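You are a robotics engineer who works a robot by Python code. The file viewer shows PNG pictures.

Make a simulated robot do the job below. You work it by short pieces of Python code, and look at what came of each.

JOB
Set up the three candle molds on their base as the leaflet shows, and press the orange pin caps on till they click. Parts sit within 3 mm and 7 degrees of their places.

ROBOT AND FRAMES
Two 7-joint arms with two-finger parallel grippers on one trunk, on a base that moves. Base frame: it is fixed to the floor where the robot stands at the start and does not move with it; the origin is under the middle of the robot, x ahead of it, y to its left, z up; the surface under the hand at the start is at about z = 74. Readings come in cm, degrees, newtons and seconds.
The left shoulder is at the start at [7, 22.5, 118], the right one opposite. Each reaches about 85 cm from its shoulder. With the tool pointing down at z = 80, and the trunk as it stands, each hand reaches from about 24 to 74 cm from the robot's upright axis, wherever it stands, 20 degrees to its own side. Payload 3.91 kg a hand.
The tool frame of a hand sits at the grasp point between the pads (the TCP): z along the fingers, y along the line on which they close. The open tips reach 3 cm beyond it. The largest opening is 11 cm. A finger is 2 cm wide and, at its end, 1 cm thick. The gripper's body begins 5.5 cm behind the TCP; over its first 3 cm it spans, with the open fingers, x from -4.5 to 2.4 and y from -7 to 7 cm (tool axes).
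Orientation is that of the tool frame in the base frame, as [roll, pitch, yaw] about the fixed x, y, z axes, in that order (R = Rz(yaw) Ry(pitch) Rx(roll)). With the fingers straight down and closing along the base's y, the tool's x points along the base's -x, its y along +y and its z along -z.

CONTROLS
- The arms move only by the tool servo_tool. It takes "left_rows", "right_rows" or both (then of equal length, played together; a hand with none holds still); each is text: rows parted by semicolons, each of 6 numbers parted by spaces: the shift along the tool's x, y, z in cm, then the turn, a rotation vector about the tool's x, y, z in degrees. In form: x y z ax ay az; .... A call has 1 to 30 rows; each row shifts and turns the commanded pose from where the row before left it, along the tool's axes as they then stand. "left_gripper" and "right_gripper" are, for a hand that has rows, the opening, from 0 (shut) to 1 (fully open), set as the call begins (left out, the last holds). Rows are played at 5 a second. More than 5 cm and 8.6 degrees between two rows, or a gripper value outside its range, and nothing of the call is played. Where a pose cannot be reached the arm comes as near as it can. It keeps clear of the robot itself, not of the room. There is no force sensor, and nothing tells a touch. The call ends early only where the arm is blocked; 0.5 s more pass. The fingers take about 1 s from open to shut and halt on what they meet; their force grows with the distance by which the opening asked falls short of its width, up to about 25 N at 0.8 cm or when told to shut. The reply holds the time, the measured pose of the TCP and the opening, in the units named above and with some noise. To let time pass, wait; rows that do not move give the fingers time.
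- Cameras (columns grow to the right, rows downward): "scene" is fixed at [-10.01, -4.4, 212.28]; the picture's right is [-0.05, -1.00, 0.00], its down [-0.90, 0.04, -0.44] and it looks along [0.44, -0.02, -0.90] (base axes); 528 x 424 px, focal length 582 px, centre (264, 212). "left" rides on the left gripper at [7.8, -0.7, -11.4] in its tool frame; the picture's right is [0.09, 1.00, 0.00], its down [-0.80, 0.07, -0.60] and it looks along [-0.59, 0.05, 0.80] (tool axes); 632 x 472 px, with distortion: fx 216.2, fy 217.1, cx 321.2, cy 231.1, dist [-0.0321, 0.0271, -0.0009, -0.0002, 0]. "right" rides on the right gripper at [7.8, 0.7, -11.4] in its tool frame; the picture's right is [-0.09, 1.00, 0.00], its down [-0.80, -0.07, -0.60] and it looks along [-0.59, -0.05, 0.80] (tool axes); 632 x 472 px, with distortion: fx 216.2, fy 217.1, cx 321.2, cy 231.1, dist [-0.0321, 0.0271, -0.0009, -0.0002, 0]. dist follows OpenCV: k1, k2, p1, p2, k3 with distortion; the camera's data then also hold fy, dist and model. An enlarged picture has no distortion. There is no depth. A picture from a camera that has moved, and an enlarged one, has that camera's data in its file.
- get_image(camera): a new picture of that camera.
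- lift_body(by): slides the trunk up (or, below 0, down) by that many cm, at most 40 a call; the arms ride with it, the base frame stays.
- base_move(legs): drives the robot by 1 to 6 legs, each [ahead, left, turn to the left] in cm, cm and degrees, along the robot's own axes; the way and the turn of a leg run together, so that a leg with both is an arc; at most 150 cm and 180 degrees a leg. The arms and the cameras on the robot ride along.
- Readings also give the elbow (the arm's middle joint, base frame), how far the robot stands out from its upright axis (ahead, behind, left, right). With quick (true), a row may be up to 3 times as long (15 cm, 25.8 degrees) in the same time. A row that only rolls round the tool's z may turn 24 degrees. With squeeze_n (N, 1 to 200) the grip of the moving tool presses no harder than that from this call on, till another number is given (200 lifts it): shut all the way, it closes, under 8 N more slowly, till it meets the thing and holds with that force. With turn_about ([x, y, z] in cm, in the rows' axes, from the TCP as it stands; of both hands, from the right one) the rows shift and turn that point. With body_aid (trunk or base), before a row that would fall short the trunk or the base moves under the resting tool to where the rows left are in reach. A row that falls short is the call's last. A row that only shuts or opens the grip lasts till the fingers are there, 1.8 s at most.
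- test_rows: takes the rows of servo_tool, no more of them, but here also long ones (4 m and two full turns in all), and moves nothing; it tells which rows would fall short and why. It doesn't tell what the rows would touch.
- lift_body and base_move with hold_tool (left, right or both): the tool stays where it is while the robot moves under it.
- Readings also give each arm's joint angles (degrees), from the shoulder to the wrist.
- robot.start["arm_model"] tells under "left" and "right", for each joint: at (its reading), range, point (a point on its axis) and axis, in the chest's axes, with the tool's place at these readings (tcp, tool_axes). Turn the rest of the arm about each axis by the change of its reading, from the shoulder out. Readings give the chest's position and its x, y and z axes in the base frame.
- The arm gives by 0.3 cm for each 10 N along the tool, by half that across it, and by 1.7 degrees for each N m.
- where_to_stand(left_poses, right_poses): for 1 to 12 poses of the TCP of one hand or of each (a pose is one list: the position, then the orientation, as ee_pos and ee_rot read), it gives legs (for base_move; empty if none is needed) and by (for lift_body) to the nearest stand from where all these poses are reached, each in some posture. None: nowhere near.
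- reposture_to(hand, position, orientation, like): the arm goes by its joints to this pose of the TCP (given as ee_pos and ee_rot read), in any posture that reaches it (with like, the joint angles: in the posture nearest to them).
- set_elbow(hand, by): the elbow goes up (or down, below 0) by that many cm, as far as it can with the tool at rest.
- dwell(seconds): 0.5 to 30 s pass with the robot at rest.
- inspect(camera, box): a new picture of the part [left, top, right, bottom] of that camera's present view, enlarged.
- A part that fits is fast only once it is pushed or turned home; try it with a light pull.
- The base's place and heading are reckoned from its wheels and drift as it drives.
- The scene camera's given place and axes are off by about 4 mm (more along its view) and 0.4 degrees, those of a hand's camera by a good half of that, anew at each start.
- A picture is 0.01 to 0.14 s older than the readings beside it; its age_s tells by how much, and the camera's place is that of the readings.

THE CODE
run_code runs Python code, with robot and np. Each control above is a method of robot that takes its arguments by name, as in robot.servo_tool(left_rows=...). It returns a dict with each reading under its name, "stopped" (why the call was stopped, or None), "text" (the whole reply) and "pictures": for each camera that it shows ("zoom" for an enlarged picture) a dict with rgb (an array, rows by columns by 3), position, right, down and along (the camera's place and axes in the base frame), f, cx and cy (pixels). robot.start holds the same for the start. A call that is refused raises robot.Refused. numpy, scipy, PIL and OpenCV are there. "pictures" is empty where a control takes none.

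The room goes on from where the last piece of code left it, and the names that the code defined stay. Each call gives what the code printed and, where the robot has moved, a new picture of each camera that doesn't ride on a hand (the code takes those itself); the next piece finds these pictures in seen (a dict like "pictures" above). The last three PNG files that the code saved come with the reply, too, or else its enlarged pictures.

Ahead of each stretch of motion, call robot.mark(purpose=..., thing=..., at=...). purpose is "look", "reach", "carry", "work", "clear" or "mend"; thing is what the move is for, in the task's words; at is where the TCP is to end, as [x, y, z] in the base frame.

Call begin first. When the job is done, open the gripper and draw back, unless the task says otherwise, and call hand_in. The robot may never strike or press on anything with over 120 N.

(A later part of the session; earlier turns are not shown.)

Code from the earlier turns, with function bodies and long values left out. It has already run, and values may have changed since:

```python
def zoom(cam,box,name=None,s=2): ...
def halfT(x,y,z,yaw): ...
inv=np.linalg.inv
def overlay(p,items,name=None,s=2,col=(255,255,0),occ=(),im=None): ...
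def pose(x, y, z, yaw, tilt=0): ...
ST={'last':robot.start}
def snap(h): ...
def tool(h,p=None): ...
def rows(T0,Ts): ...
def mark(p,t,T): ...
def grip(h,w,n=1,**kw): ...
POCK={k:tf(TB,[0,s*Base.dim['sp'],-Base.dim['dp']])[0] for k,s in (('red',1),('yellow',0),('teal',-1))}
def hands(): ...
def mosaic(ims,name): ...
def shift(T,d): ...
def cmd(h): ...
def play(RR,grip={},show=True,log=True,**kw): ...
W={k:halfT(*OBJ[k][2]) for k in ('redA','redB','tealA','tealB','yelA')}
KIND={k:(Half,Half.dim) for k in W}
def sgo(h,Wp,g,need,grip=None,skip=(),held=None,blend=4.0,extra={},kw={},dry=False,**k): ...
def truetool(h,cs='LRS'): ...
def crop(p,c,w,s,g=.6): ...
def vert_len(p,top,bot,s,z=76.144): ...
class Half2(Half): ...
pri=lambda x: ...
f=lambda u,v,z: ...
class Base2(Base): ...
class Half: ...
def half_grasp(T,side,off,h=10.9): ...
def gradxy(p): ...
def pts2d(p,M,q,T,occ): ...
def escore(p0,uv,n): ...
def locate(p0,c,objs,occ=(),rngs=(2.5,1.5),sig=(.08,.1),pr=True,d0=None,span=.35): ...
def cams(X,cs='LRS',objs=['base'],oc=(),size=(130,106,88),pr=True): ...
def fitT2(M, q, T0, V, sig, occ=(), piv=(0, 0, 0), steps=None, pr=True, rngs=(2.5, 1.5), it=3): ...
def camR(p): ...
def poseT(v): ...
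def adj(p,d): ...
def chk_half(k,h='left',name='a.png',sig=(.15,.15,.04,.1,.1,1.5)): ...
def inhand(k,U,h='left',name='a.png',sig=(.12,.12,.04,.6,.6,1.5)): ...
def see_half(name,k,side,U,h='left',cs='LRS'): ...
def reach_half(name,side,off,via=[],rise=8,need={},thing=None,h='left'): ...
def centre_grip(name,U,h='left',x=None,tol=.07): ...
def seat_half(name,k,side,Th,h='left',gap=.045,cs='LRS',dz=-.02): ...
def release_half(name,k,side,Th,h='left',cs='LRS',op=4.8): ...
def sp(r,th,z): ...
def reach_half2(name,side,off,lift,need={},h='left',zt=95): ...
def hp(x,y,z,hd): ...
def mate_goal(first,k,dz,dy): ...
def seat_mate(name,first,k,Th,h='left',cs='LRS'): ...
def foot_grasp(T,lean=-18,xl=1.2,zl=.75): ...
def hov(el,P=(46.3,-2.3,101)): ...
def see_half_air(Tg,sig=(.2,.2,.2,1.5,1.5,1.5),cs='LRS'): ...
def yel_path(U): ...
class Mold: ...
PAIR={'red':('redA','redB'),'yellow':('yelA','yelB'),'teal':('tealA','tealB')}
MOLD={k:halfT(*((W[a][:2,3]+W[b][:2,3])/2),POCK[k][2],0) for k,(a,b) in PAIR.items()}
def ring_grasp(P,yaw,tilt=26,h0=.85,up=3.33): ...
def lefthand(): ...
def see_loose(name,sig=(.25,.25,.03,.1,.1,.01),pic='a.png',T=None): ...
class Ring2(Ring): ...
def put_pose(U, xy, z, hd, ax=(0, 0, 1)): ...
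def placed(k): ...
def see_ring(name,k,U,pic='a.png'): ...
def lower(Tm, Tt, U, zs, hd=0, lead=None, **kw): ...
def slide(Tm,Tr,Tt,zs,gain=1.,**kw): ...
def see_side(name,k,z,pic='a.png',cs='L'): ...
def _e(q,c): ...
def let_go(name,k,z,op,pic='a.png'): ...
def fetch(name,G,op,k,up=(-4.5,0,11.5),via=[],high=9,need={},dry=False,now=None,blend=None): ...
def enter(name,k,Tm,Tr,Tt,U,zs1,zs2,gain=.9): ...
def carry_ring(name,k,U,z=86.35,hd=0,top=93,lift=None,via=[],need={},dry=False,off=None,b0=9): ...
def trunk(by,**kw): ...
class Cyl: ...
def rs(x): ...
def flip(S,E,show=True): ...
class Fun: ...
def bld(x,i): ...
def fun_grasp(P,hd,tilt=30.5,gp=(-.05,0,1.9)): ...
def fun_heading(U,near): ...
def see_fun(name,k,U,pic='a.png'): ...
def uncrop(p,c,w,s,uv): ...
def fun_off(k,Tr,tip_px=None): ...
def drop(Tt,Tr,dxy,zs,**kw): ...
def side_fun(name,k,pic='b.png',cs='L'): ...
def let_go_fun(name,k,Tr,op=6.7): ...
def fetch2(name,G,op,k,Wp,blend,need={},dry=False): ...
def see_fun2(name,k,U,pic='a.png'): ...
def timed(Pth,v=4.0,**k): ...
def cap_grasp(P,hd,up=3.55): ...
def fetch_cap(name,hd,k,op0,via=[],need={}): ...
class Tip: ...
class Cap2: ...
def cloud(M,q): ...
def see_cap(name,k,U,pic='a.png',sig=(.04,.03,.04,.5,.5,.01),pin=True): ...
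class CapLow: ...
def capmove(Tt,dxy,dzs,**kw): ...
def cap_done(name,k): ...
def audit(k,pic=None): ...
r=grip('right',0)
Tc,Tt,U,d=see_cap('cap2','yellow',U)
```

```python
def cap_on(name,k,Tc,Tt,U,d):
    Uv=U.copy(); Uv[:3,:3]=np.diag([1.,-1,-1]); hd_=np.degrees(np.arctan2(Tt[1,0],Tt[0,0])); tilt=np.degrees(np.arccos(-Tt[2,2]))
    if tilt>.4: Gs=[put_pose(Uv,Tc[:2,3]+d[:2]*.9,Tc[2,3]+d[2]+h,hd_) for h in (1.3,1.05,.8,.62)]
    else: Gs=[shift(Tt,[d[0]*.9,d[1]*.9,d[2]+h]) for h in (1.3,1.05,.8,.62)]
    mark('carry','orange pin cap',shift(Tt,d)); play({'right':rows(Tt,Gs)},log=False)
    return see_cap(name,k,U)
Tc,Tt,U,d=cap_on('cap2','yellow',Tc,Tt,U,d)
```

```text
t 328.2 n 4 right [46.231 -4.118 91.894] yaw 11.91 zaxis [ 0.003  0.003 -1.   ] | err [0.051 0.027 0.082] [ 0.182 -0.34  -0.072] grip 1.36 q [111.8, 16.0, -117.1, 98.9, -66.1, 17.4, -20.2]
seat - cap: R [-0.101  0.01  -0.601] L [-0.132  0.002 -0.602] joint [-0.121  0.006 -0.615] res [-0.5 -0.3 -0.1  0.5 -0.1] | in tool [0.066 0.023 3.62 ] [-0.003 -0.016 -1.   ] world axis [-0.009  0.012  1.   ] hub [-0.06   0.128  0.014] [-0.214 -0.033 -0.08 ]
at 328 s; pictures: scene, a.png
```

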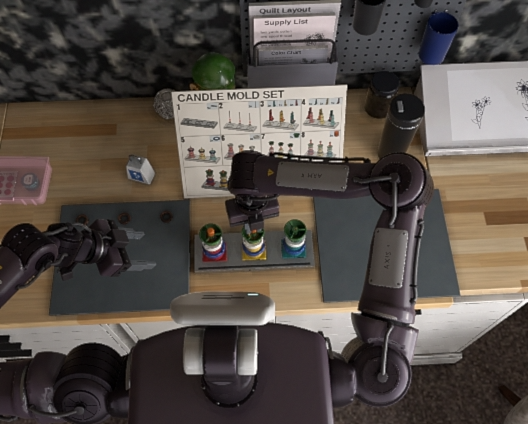

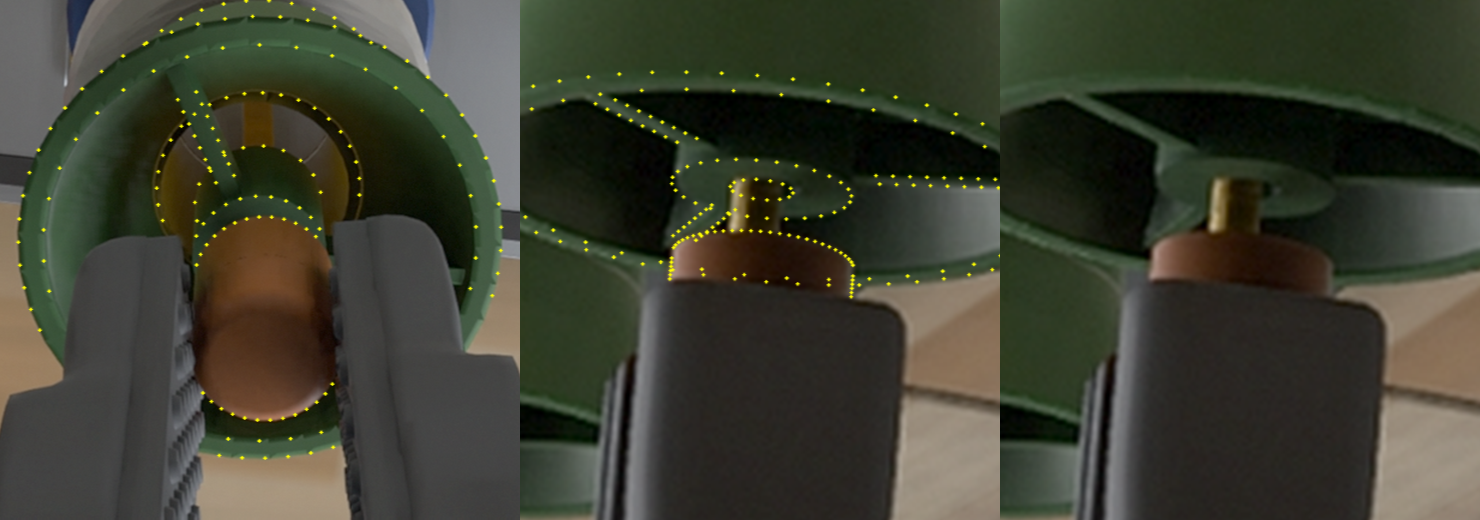

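```python
def cap_press(name,k,Tt,U,d,g=.7):
    mark('work','orange pin cap',shift(Tt,d))
    capmove(Tt,d[:2]*g,[d[2]+h for h in (.48,.25,0,-.28,-.55,-.75)])
    return see_cap(name,k,U,sig=(.05,.03,.15,.8,.8,.01))
Tc,Tt,U,d=cap_press('cap2','yellow',Tt,U,d)
```

```text
t 329.6 n 6 right [46.129 -3.947 91.364] yaw 11.89 zaxis [ 0.006  0.004 -1.   ] | err [0.043 0.198 0.917] [ 0.218 -0.484 -0.1  ] grip 1.36 q [110.9, 15.7, -117.3, 98.5, -65.6, 16.5, -20.2]
seat - cap: R [-0.069 -0.103 -0.092] L [-0.091 -0.118 -0.112] joint [-0.088 -0.106 -0.114] res [-0.3 -0.1 -0.   0.3 -0.2] | in tool [0.065 0.028 3.616] [-0.002 -0.021 -1.   ] world axis [-0.012  0.017  1.   ] hub [-0.12   0.184 -0.005] [-0.112  0.039  0.056]
at 330 s; pictures: scene, a.png
```

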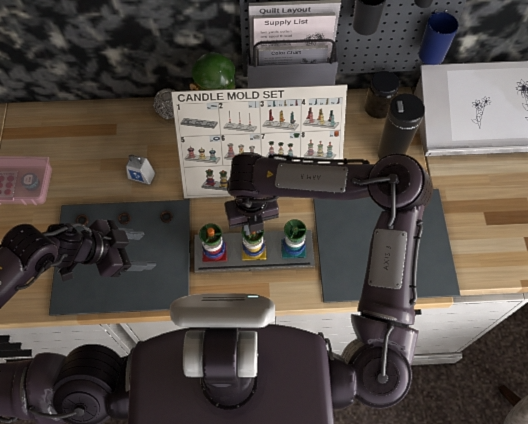

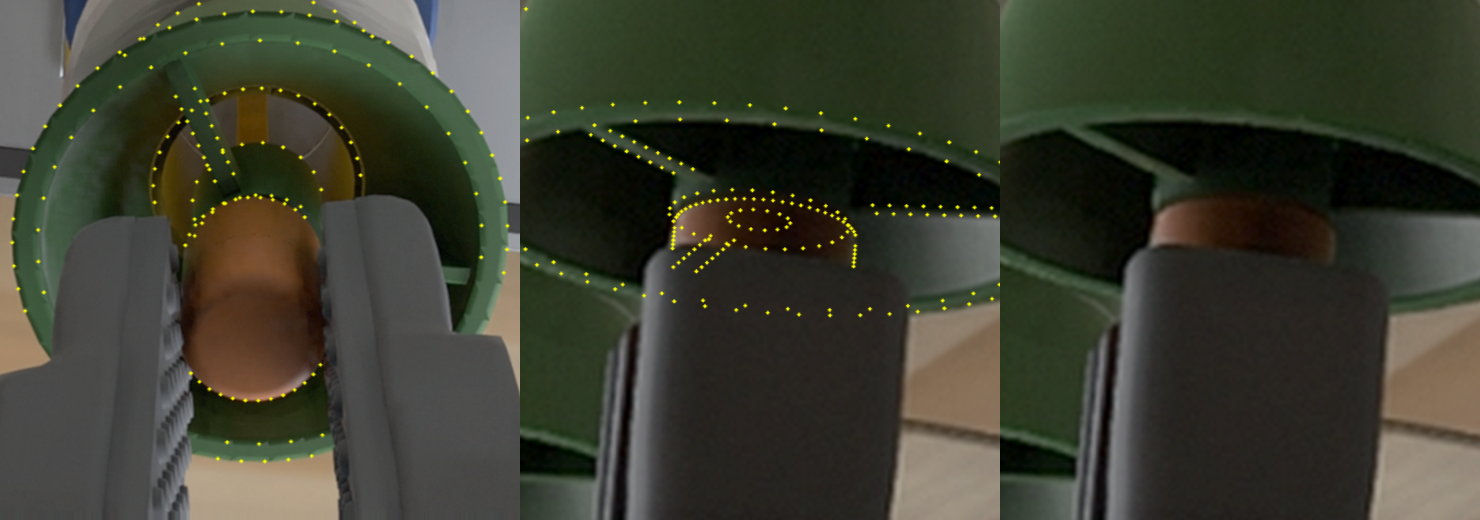

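```python
capmove(Tt,[0,0],[.45,.9,1.25,1.55,1.82])
Tc,Tt,U,d=see_cap('cap2','yellow',U,sig=(.05,.03,.1,.8,.8,.01))
```

```text
t 330.9 n 5 right [45.972 -3.973 92.342] yaw 11.91 zaxis [ 0.002  0.001 -1.   ] | err [-0.13   0.165  0.075] [ 0.055 -0.295 -0.074] grip 1.36 q [112.1, 16.1, -116.4, 99.3, -66.8, 17.6, -20.0]
seat - cap: R [-0.034 -0.092 -1.045] L [-0.077 -0.081 -1.116] joint [-0.07  -0.097 -1.112] res [-0.   0.2  0.   0.1 -0.7] | in tool [0.053 0.025 3.637] [-0.001 -0.019 -1.   ] world axis [-0.007  0.018  1.   ] hub [-0.268  0.159 -0.   ] [-0.262  0.004 -0.091]
at 331 s; pictures: scene, a.png
```

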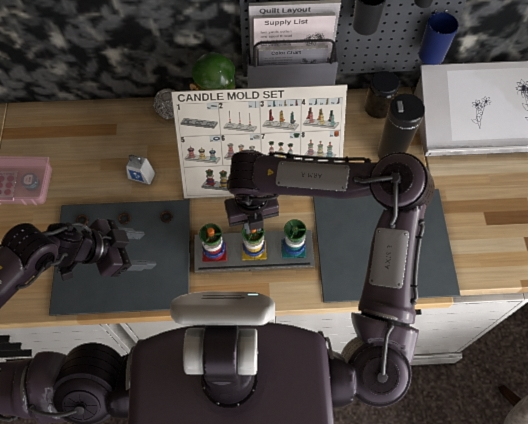

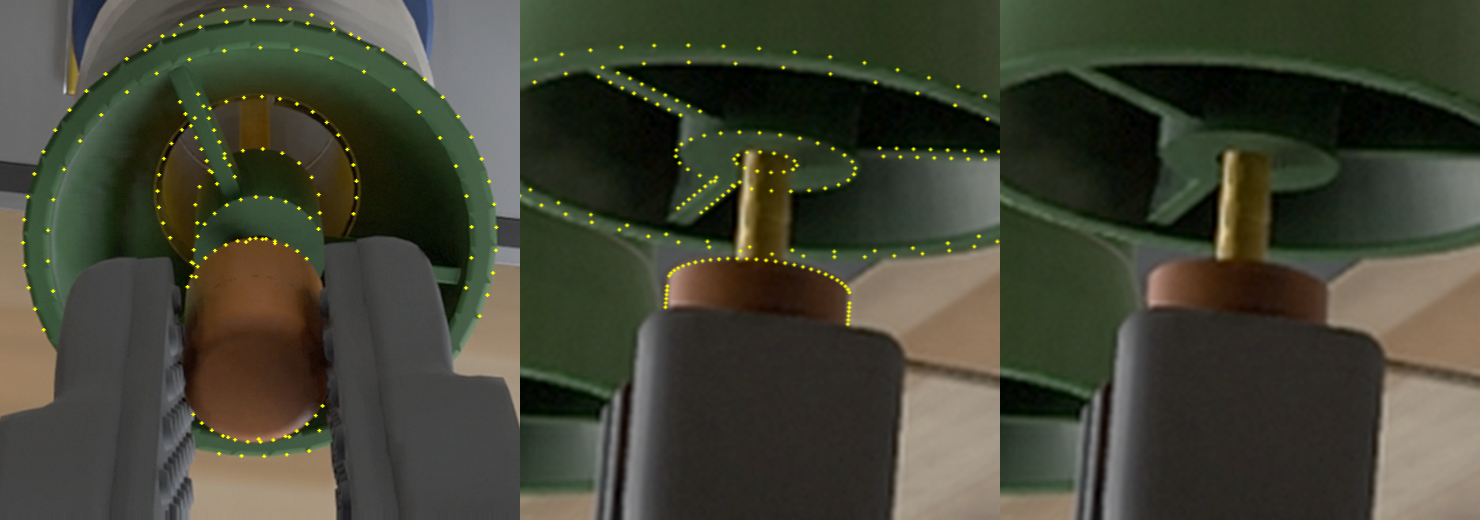

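```python
capmove(Tt,[0,-.05],[-.3,-.6,-.85,-1.08])
Tc,Tt,U,d=see_cap('cap2','yellow',U,sig=(.05,.03,.1,.8,.8,.01))
assert d[2]>-.2
cap_done('cap2','yellow')
Tc,Tt,U,d=see_cap('cap2','yellow',inv(tool('right'))@Tc,pic='b.png',sig=(.1,.1,.1,.8,.8,.01))
```

```text
t 332.0 n 4 right [46.198 -4.085 91.301] yaw 11.93 zaxis [ 0.002  0.004 -1.   ] | err [0.102 0.105 0.114] [ 0.259 -0.275 -0.058] grip 1.36 q [110.9, 16.1, -117.0, 98.9, -66.0, 16.5, -20.2]
seat - cap: R [-0.055 -0.044 -0.06 ] L [-0.093 -0.061 -0.014] joint [-0.073 -0.049 -0.046] res [-0.9 -0.8 -0.2  0.9  0.1] | in tool [0.051 0.027 3.634] [-0.002 -0.022 -1.   ] world axis [-0.008  0.016  1.   ] hub [-0.065  0.105 -0.053] [-0.267  0.039 -0.081]
t 332.8 n 1 right [46.119 -4.209 91.212] yaw 11.95 zaxis [-0.001  0.003 -1.   ] | err [ 0.023 -0.019  0.025] [ 0.203 -0.13  -0.034] grip 3.19 q [110.8, 16.2, -117.2, 99.0, -65.9, 16.4, -20.3]
seat - cap: R [-0.009  0.024 -0.076] L [-0.003  0.015 -0.025] joint [ 0.002  0.024 -0.039] res [-0.3 -0.4 -0.1  0.3  0.4] | in tool [-0.017 -0.009  3.443] [-0.011 -0.006 -1.   ] world axis [-0.011  0.     1.   ] hub [-0.18   0.066  0.033] [-0.287  0.018 -0.059]
at 333 s; pictures: scene, a.png, b.png
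```

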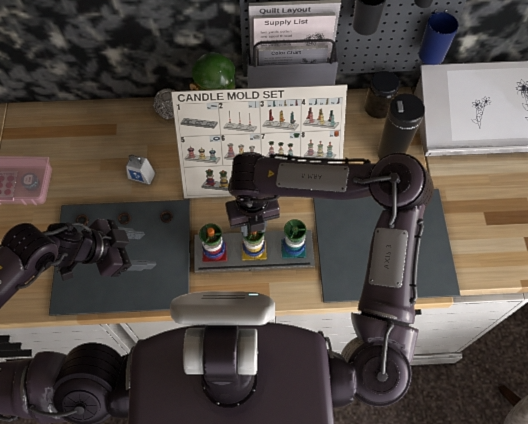

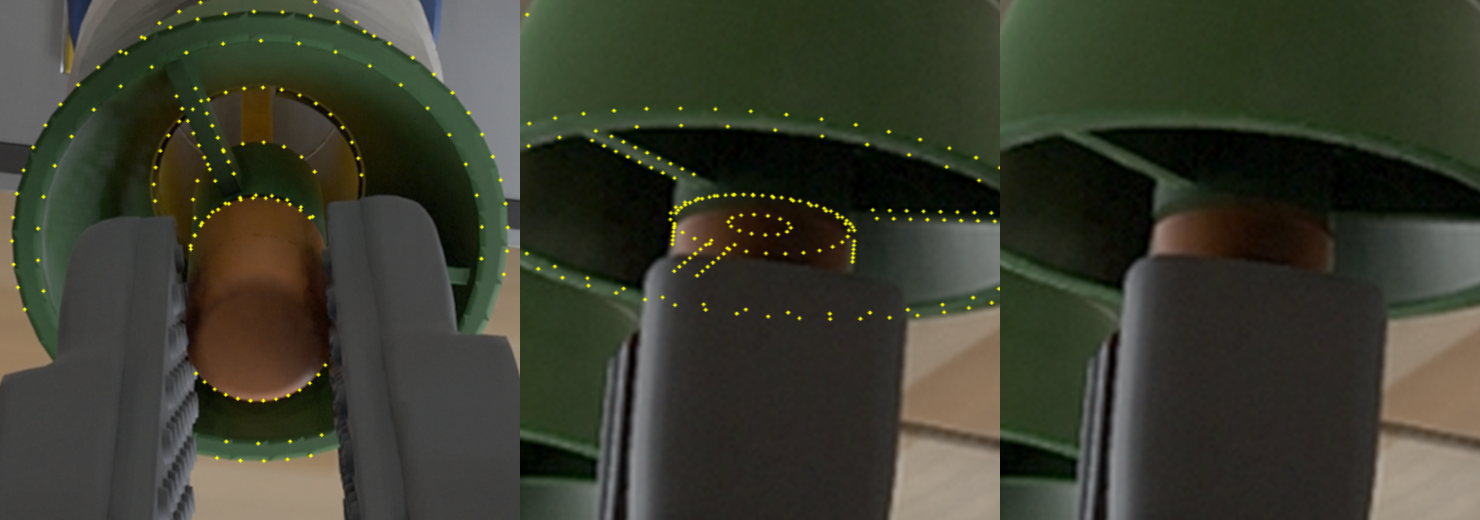

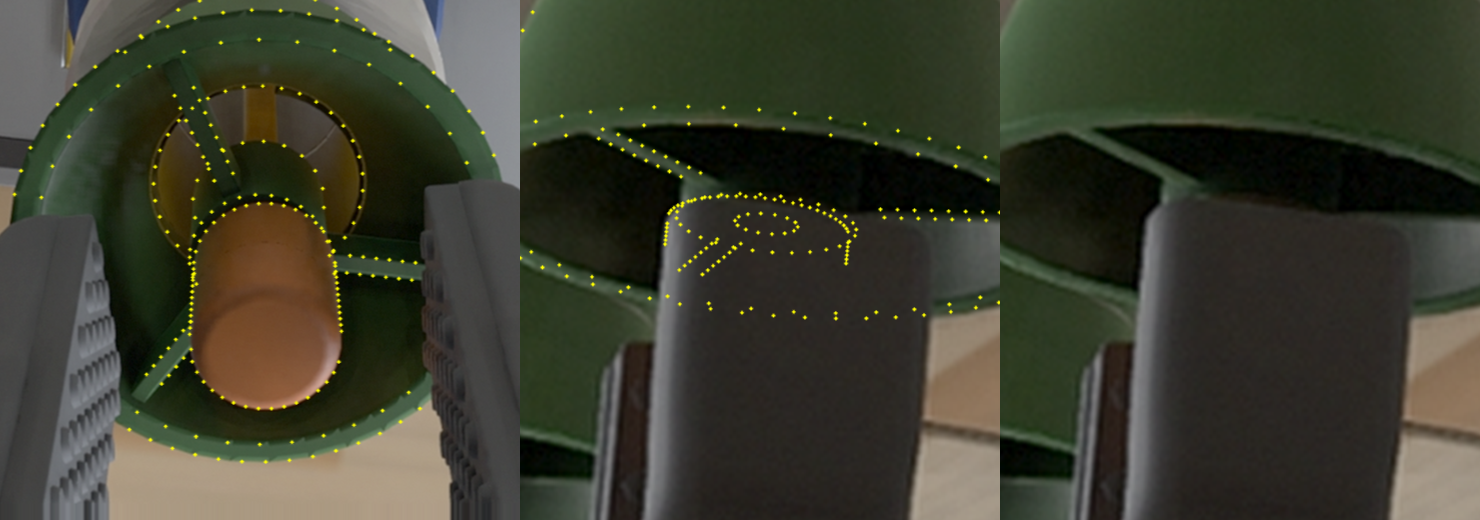

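```python
T,Tt,U=fetch_cap('cap3',0,'yellow',3.2,via=[pose(46.5,-24,96.8,6,0)],need={'fun3':.3,'pin_yellow':.8})
```

```text
clear [('cap2', (0.79, 123, 0)), ('cap3', (0.86, 138, 0)), ('fun3', (1.23, 0, 0)), ('pin_yellow', (1.57, 0, 0))] of 139
t 337.2 n 17 right [ 47.376 -42.31   78.48 ] yaw 0.17 zaxis [ 0.002  0.004 -1.   ] | err [0.114 0.052 0.07 ] [ 0.217 -0.084  0.148] grip 3.19 q [96.6, 62.0, -125.5, 84.4, -60.6, 5.9, -67.2]
cap3 at [ 47.342 -42.308  74.825] moved [ 0.095  0.055 -0.023] in tool [-0.04   0.012  3.655] axis [ 0.    -0.004 -1.   ]
tool vs goal [ 0.034 -0.002  0.105]
at 337 s; pictures: scene, a.png
```

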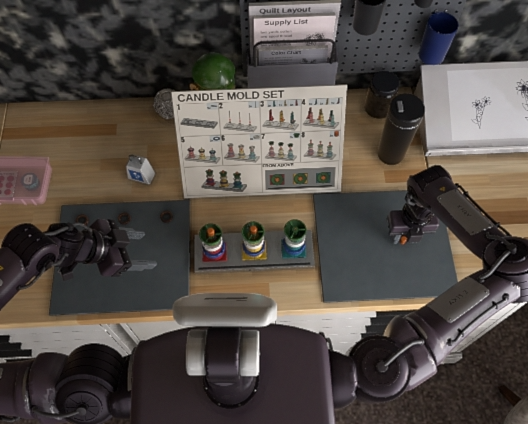

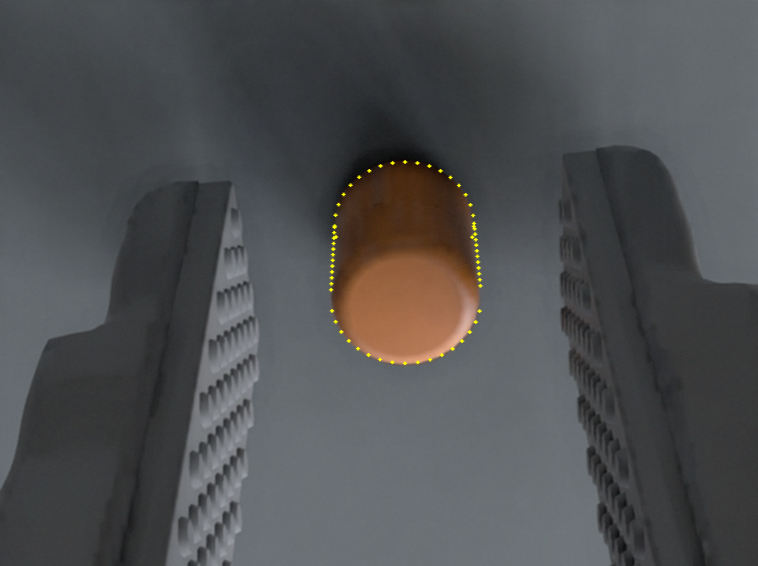

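```python
audit('yellow','b.png')
r=grip('right',0); assert 1.2<r['right_grip_width']<1.65
T,Tt,U=see_loose('cap3',sig=(.1,.1,.04,.5,.5,.01),pic=None); U[:3,:3]=np.diag([1.,-1,-1])
carry_ring('cap3','teal',U,z=89.1,hd=10,top=93.2,lift=[0,0,19],b0=8,off=np.array([-.08,.05]),need={'*':1.5,'pin_teal':.4,'fun1':1.2})
Tc,Tt,U,d=see_cap('cap3','teal',U)
```

```text
yellow blue2 off pocket [ 0.   -0.02  3.49] tilt 0.9 
yellow white3 off pocket [-0.08 -0.    7.49] tilt 1.9 
yellow fun3 off pocket [-0.02  0.01  9.7 ] tilt 0.9 yaw 30.0
yellow cap2 off pocket [-0.01 -0.1  12.41] tilt 0.3 
t 338.2 n 1 right [ 47.375 -42.31   78.498] yaw 0.18 zaxis [ 0.001  0.004 -1.   ] | err [0.112 0.052 0.088] [ 0.223 -0.027  0.155] grip 1.4 q [96.6, 61.9, -125.5, 84.3, -60.7, 6.0, -67.3]
cap3 at [ 47.347 -42.292  74.83 ] moved [0.005 0.016 0.005] in tool [-0.03  -0.003  3.668] axis [-0.001  0.001 -1.   ]
clear [('pin_teal', (0.84, 109, 'held')), ('fun1', (1.44, 109, 'held')), ('tealB', (3.23, 109, 'held')), ('tealA', (3.32, 109, 'held'))] of 125
t 342.3 n 16 right [ 46.133 -14.055  92.787] yaw 9.93 zaxis [ 0.003 -0.001 -1.   ] | err [-0.095  0.108  0.014] [-0.058 -0.167 -0.056] grip 1.4 q [115.2, 32.7, -120.2, 107.1, -68.7, 15.2, -28.3]
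seat - cap: R [ 0.097 -0.033 -1.459] L [ 0.092 -0.027 -1.486] joint [ 0.091 -0.034 -1.48 ] res [ 0.1  0.2  0.  -0.1 -0.2] | in tool [-0.02  -0.006  3.672] [-0.     0.004 -1.   ] world axis [-0.003 -0.003  1.   ] hub [-0.081  0.195 -0.003] [0.016 0.057 0.002]
at 342 s; pictures: scene, b.png, a.png
```

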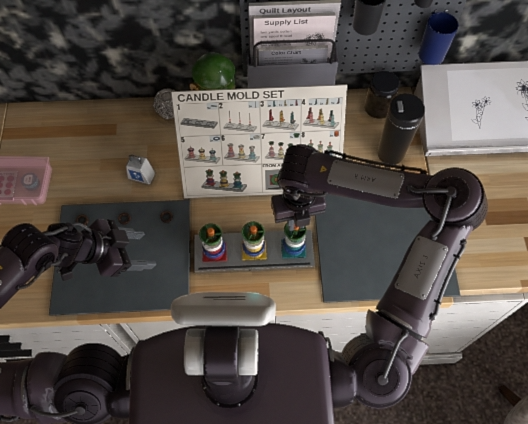

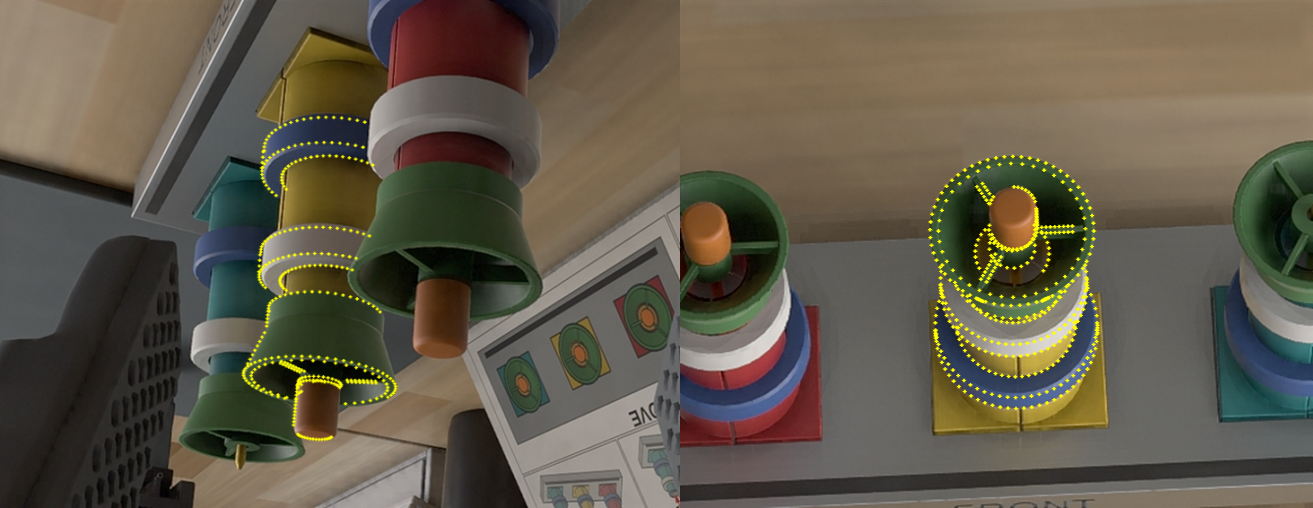

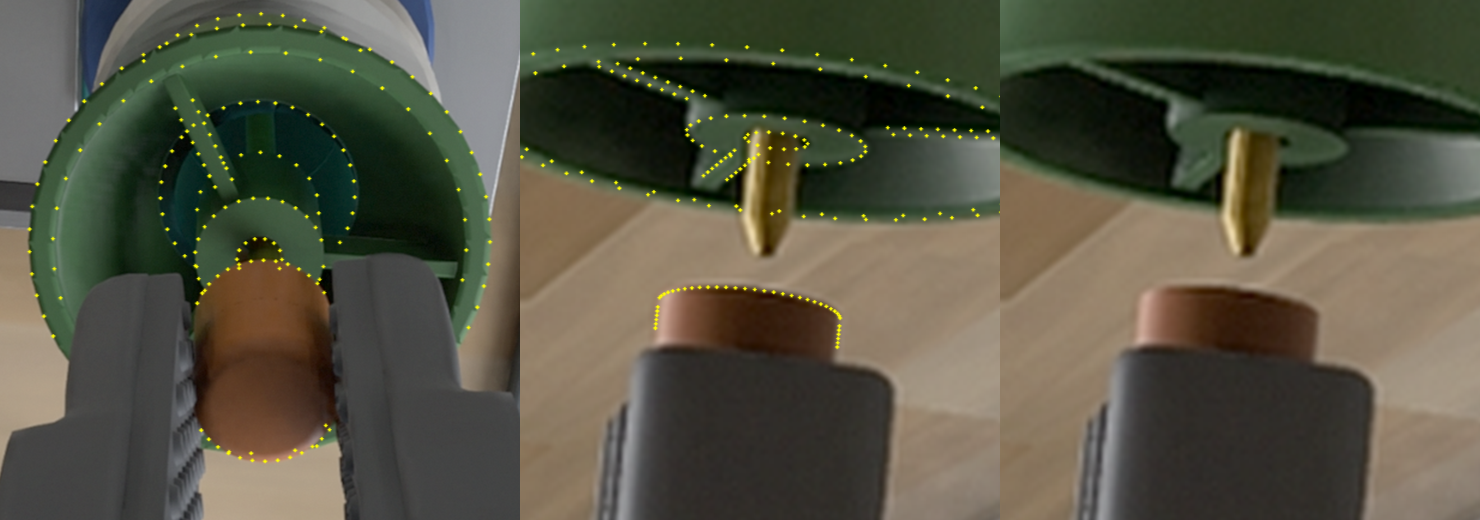

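```python
d_=d.copy(); d_[0]*=.6
Tc,Tt,U,d=cap_on('cap3','teal',Tc,Tt,U,d_)
assert np.linalg.norm(d[:2])<.16 and -.8<d[2]<-.45
Tc,Tt,U,d=cap_press('cap3','teal',Tt,U,d)
```

```text
t 343.6 n 4 right [ 46.42  -14.254  91.882] yaw 10.04 zaxis [ 0.004  0.    -1.   ] | err [ 0.146 -0.061 -0.031] [ 0.024 -0.197  0.057] grip 1.4 q [114.2, 32.5, -120.7, 106.5, -68.0, 14.3, -28.6]
seat - cap: R [-0.054  0.02  -0.573] L [-0.076  0.02  -0.63 ] joint [-0.076  0.017 -0.621] res [ 0.   0.2  0.  -0.  -0.5] | in tool [-0.022 -0.003  3.666] [-0.003  0.004 -1.   ] world axis [-0.005 -0.005  1.   ] hub [ 0.056  0.051 -0.017] [0.02  0.046 0.003]
t 345.0 n 6 right [ 46.253 -14.054  91.35 ] yaw 10.01 zaxis [ 0.006 -0.    -1.   ] | err [0.037 0.126 0.808] [ 0.001 -0.362  0.029] grip 1.4 q [113.2, 32.3, -120.9, 106.0, -67.4, 13.5, -28.8]
seat - cap: R [-0.05  -0.055 -0.053] L [ 0.004 -0.046  0.019] joint [-0.004 -0.049  0.018] res [ 0.3 -0.   0.  -0.4  0.7] | in tool [-0.02  -0.003  3.656] [-0.006  0.007 -1.   ] world axis [-0.011 -0.007  1.   ] hub [-0.095  0.175 -0.018] [-0.067  0.114 -0.094]
at 345 s; pictures: scene, a.png
```

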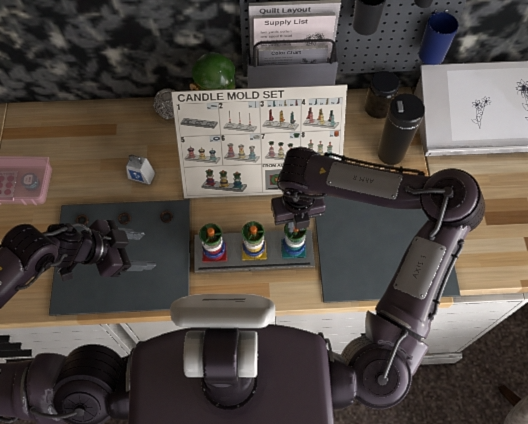

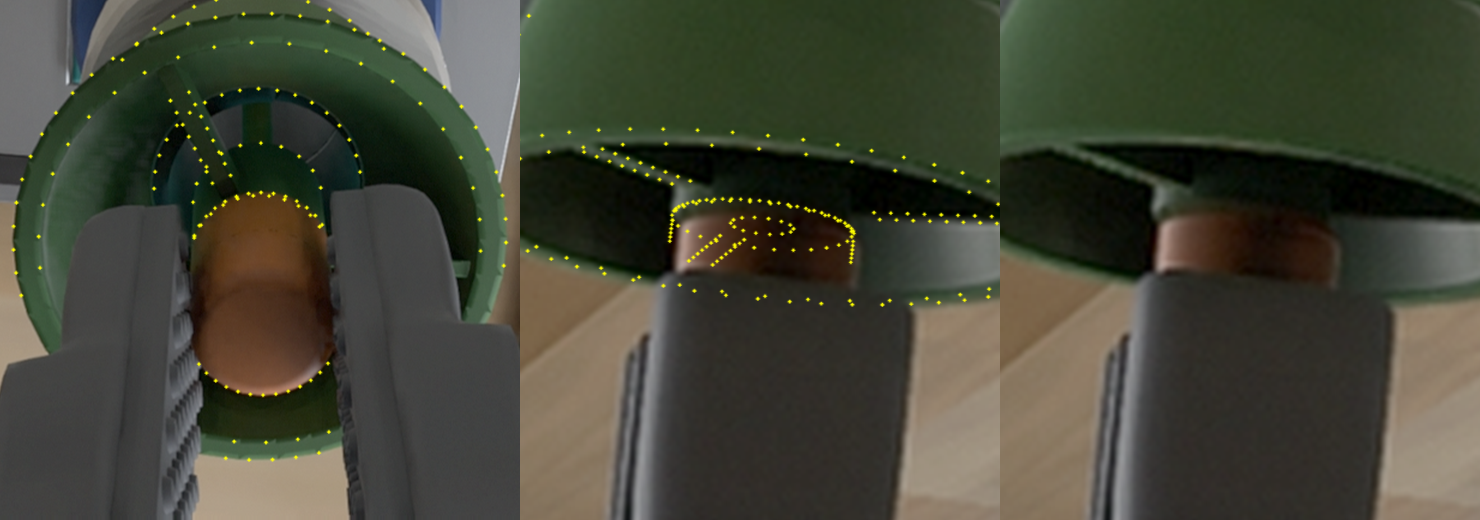

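```python
capmove(Tt,[0,0],[.45,.88,1.22,1.52,1.78])
Tc,Tt,U,d=see_cap('cap3','teal',U,sig=(.05,.03,.1,.8,.8,.01))
```

```text
t 346.4 n 5 right [ 46.269 -14.23   92.189] yaw 9.92 zaxis [ 0.003  0.    -1.   ] | err [ 0.042 -0.049 -0.133] [ 0.011 -0.15  -0.064] grip 1.4 q [114.3, 32.9, -120.2, 106.7, -68.5, 14.5, -28.8]
seat - cap: R [-0.011 -0.013 -0.906] L [-0.04  -0.007 -0.985] joint [-0.041 -0.016 -0.972] res [ 0.1  0.4  0.  -0.1 -0.7] | in tool [-0.019 -0.006  3.649] [-0.004  0.008 -1.   ] world axis [-0.005 -0.009  1.   ] hub [-0.053  0.046 -0.026] [-0.11   0.011 -0.053]
at 346 s; pictures: scene, a.png
```

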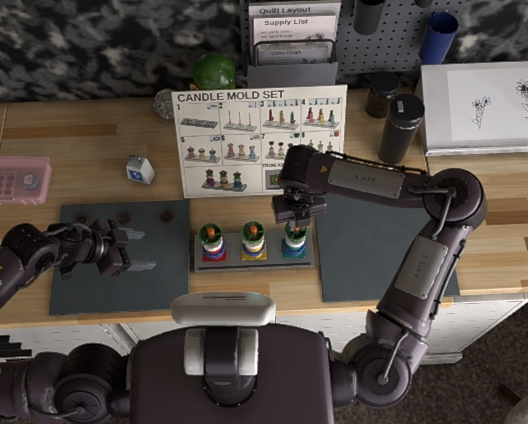

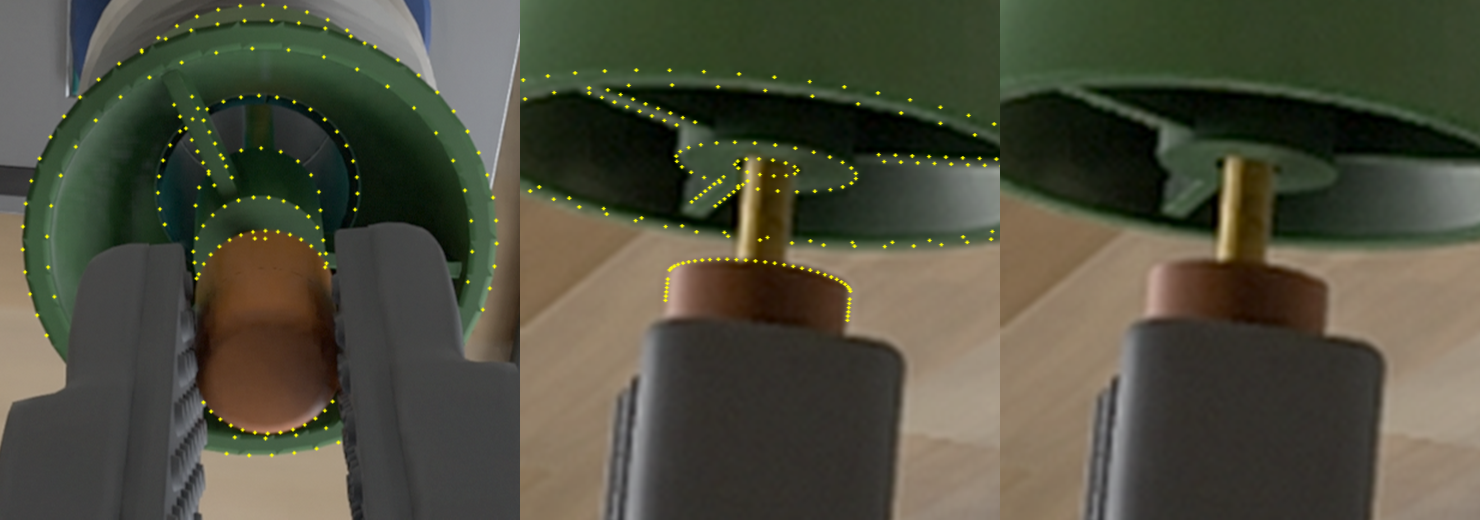

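```python
capmove(Tt,[-.02,0],[-.3,-.6,-.85,-1.04])
Tc,Tt,U,d=see_cap('cap3','teal',U,sig=(.05,.03,.1,.8,.8,.01))
assert d[2]>-.2
cap_done('cap3','teal')
Tc,Tt,U,d=see_cap('cap3','teal',inv(tool('right'))@Tc,pic='b.png',sig=(.1,.1,.1,.8,.8,.01))
```

```text
t 347.4 n 4 right [ 46.259 -14.165  91.448] yaw 9.79 zaxis [ 0.005 -0.    -1.   ] | err [0.055 0.016 0.165] [-0.007 -0.308 -0.2  ] grip 1.4 q [113.3, 32.8, -120.5, 106.6, -67.8, 13.4, -28.7]
seat - cap: R [ 0.02  -0.059 -0.108] L [ 0.009 -0.067 -0.113] joint [ 0.012 -0.06  -0.115] res [-0.2 -0.1 -0.   0.2 -0.1] | in tool [-0.015 -0.004  3.646] [-0.005  0.006 -1.   ] world axis [-0.01  -0.007  1.   ] hub [-0.017  0.063  0.033] [-0.105 -0.025 -0.052]
t 348.3 n 1 right [ 46.169 -14.214  91.291] yaw 9.90 zaxis [ 0.003 -0.002 -1.   ] | err [-0.035 -0.033  0.008] [-0.122 -0.149 -0.081] grip 3.21 q [113.2, 32.8, -120.6, 106.6, -67.8, 13.3, -28.6]
seat - cap: R [ 0.081 -0.074 -0.1  ] L [ 0.052 -0.079  0.008] joint [ 0.079 -0.078 -0.041] res [-1.1 -1.1 -0.2  1.2  0.6] | in tool [-0.023 -0.037  3.52 ] [-0.006  0.002 -1.   ] world axis [-0.008 -0.001  1.   ] hub [-0.07   0.021  0.01 ] [-0.114  0.047 -0.031]
at 348 s; pictures: scene, a.png, b.png
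```

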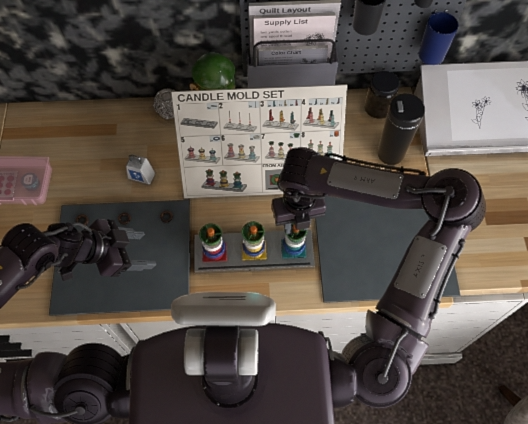

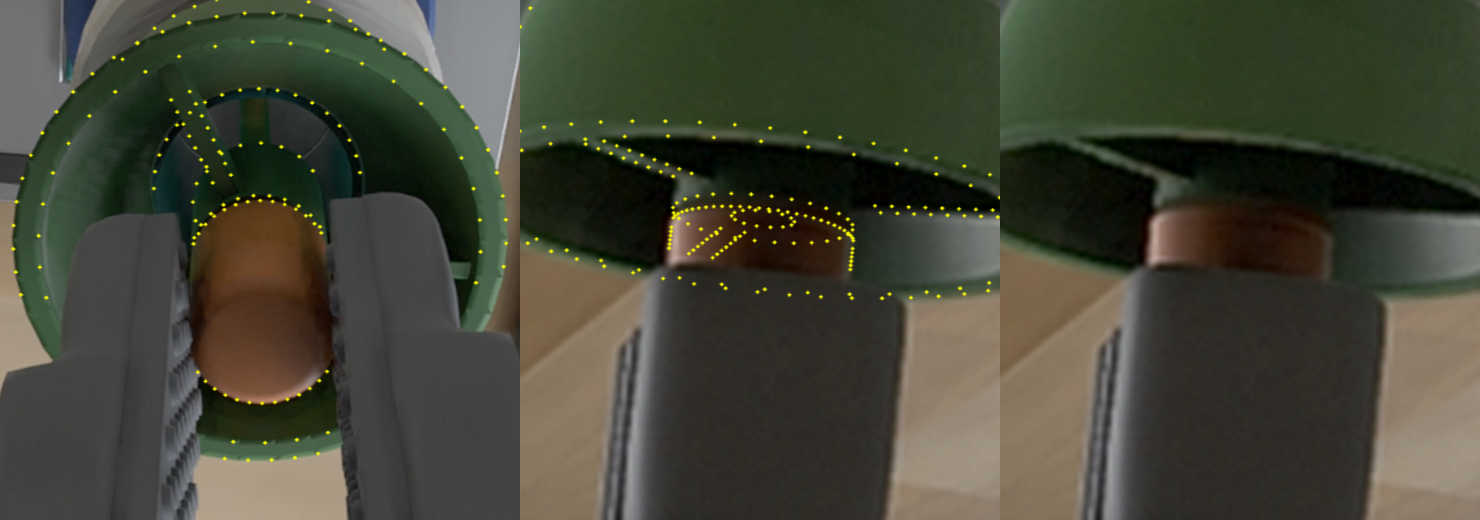

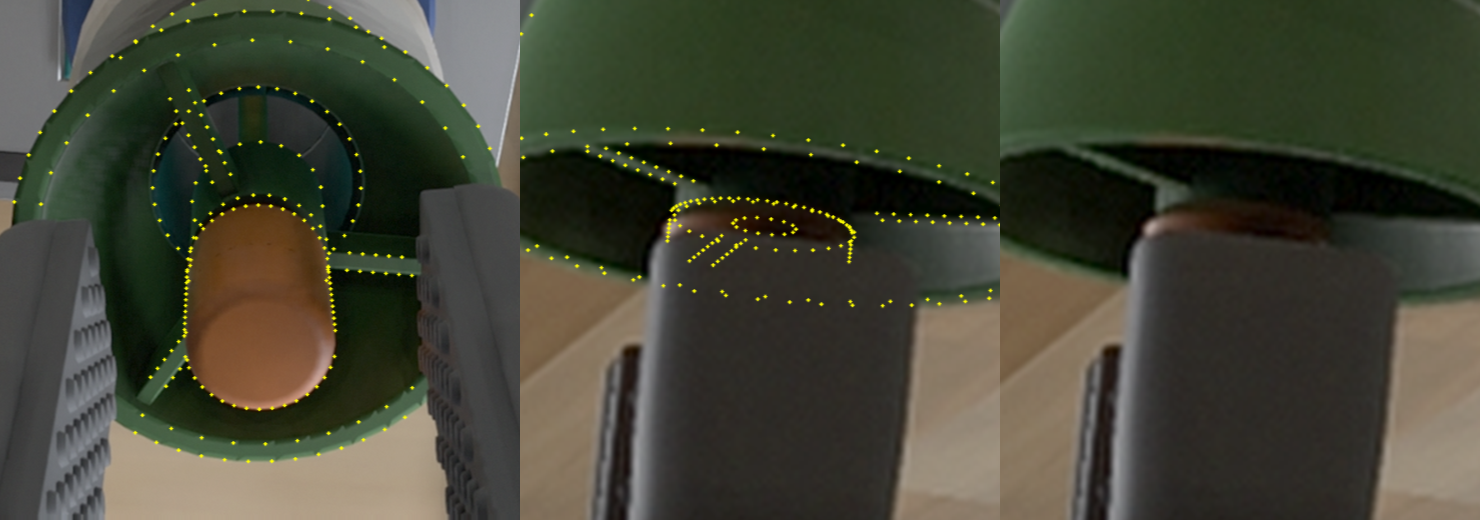

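```python
T0=cmd('right'); E=pose(44,-31,100,0,0); mark('clear','orange pin cap',E)
sgo('right',[shift(T0,[0,0,7]),E],7.0,{'*':1.5,'fun1':.5,'cap3':.7},grip=7.0,blend=4,v=4,acc=1.1,v0=(1.6,1),extra=lefthand())
for k in ('red','yellow','teal'): V=audit(k,'b.png' if k=='teal' else None)
oc=hands(); al=[(*KIND[j],W[j]) for j in ST['done']]
for k,(a,b) in PAIR.items():
    X=np.array([MOLD[k][:3,3]+[x,y,z] for x in (-2.9,2.9) for y in (-3.2,3.2) for z in (.8,11)])
    V=cams(X,'LS',oc=oc+al+[(Mold,Mold.dim,MOLD[j]) for j in MOLD],size=(106,106,88),pr=False)
    for n_ in (a,b):
        o=[(*KIND[j],W[j]) for p_ in PAIR.values() for j in p_ if j!=n_]
        T=fitT2(Half,Half.dim,W[n_],V,(.08,.08,.06,.4,.4,1),oc+al+o,piv=(0,0,2),pr=False)
        print(n_,'off pocket',np.round(T[:3,3]-POCK[k],2),'heading',round(np.degrees(np.arctan2(T[1,0],T[0,0])),1),'tilt',round(np.degrees(np.arccos(min(1,T[2,2]))),1))
z=zoom('scene',[180,150,330,280],'a.png',1.8)
s0=robot.start['pictures']['scene']['rgb'] if 'scene' in robot.start['pictures'] else None
if s0 is not None: mosaic([s0,snap('scene')['rgb']],'c.png')
```

```text
clear [('fun1', (1.57, 0, 0)), ('cap3', (2.69, 51, 0)), ('fun3', (3.0, 0, 2)), ('pin_teal', (3.51, 0, 0))] of 59
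t 350.8 n 9 right [ 43.914 -31.058  99.912] yaw 0.22 zaxis [-0.001  0.004 -1.   ] | err [-0.075 -0.047 -0.084] [0.195 0.08  0.211] grip 7.01 q [135.2, 58.3, -131.4, 111.0, -81.0, 20.2, -44.2]
red blue1 off pocket [ 0.02 -0.06  3.46] tilt 1.3 
red white2 off pocket [-0.05  0.01  7.47] tilt 1.2 
red fun2 off pocket [-0.06 -0.01  9.69] tilt 0.4 yaw 29.5
red cap1 off pocket [-0.05 -0.09 12.39] tilt 0.1 
yellow blue2 off pocket [ 0.01 -0.02  3.48] tilt 0.8 
yellow white3 off pocket [-0.05  0.    7.44] tilt 1.9 
yellow fun3 off pocket [-0.03  0.    9.69] tilt 0.6 yaw 29.9
yellow cap2 off pocket [-0.02 -0.1  12.39] tilt 0.3 
teal blue3 off pocket [-0.02 -0.02  3.45] tilt 1.3 
teal white1 off pocket [-0.05 -0.09  7.45] tilt 1.6 
teal fun1 off pocket [ 0.04 -0.07  9.67] tilt 0.6 yaw 29.9
teal cap3 off pocket [ 0.   -0.09 12.4 ] tilt 0.2 
redA off pocket [ 0.01 -0.01 -0.05] heading 89.1 tilt 0.2
redB off pocket [ 0.06 -0.06 -0.09] heading -89.6 tilt 0.3
yelA off pocket [ 0.05 -0.1  -0.04] heading -90.0 tilt 0.2
yelB off pocket [ 0.13  0.04 -0.01] heading 91.0 tilt 1.0
tealA off pocket [ 0.07 -0.08  0.01] heading -89.1 tilt 0.7
tealB off pocket [ 0.09 -0.05  0.06] heading 89.9 tilt 0.9
at 351 s; pictures: scene, b.png, a.png, c.png
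```

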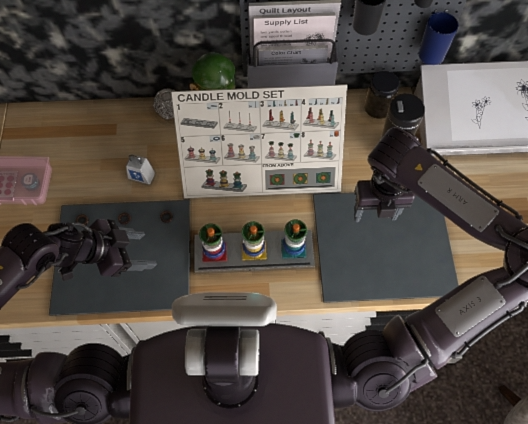

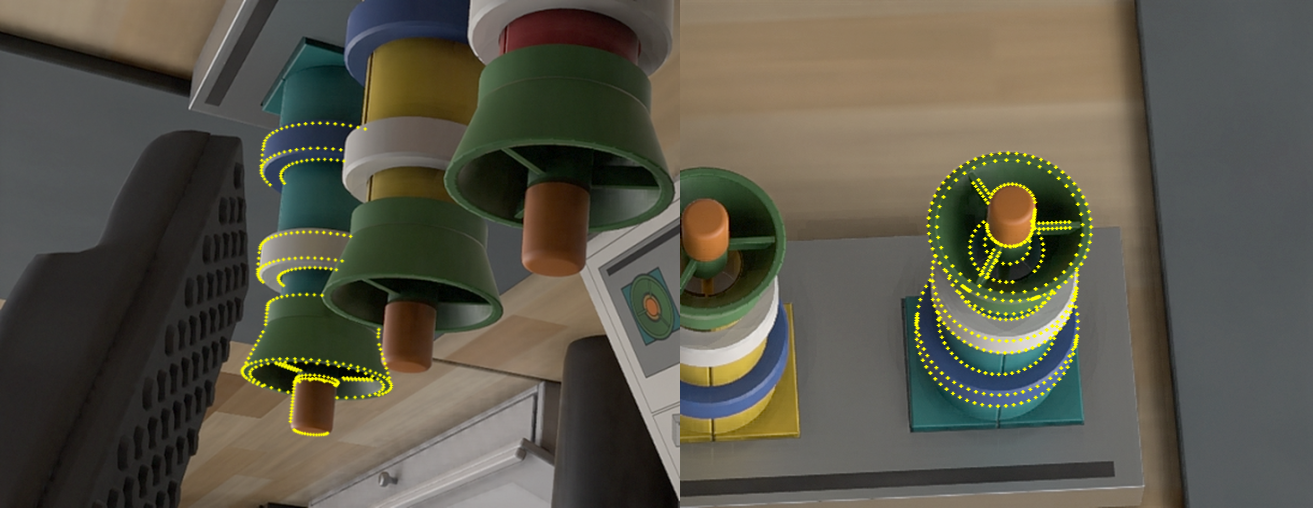

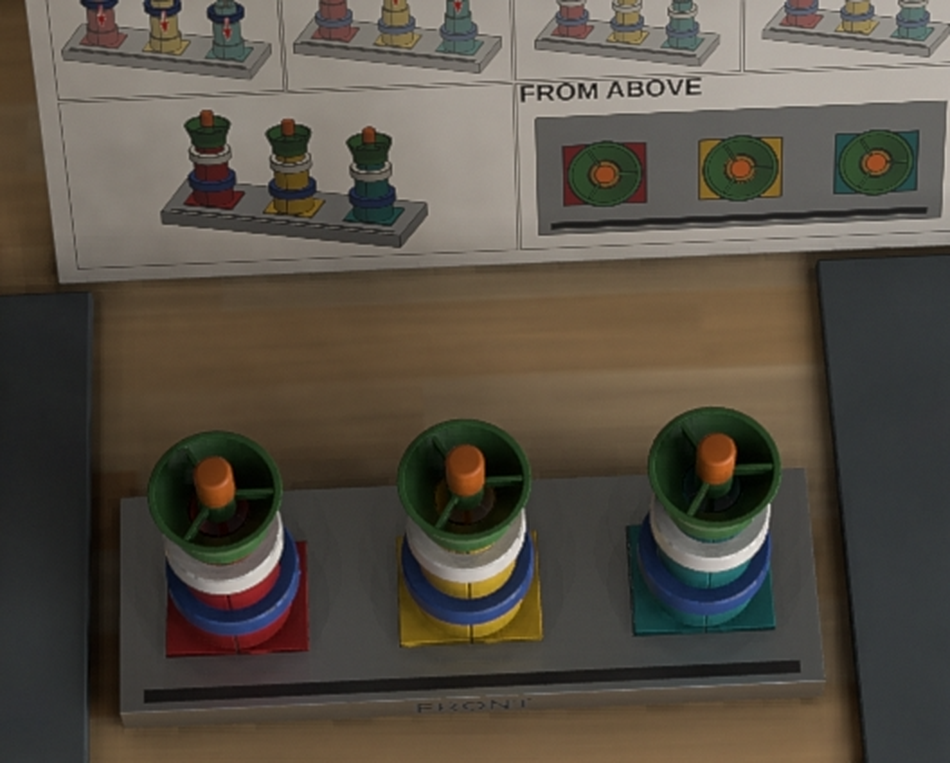

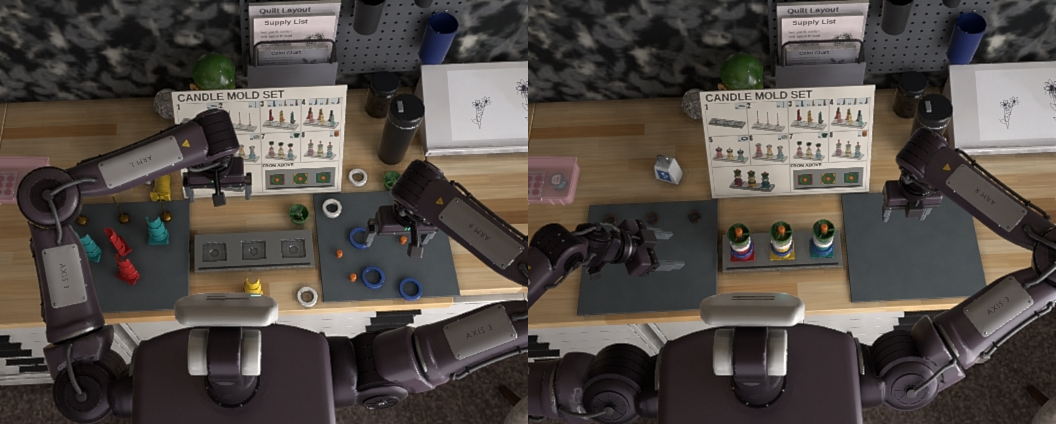

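Request:
hand_in()

```text
Handed in.
```

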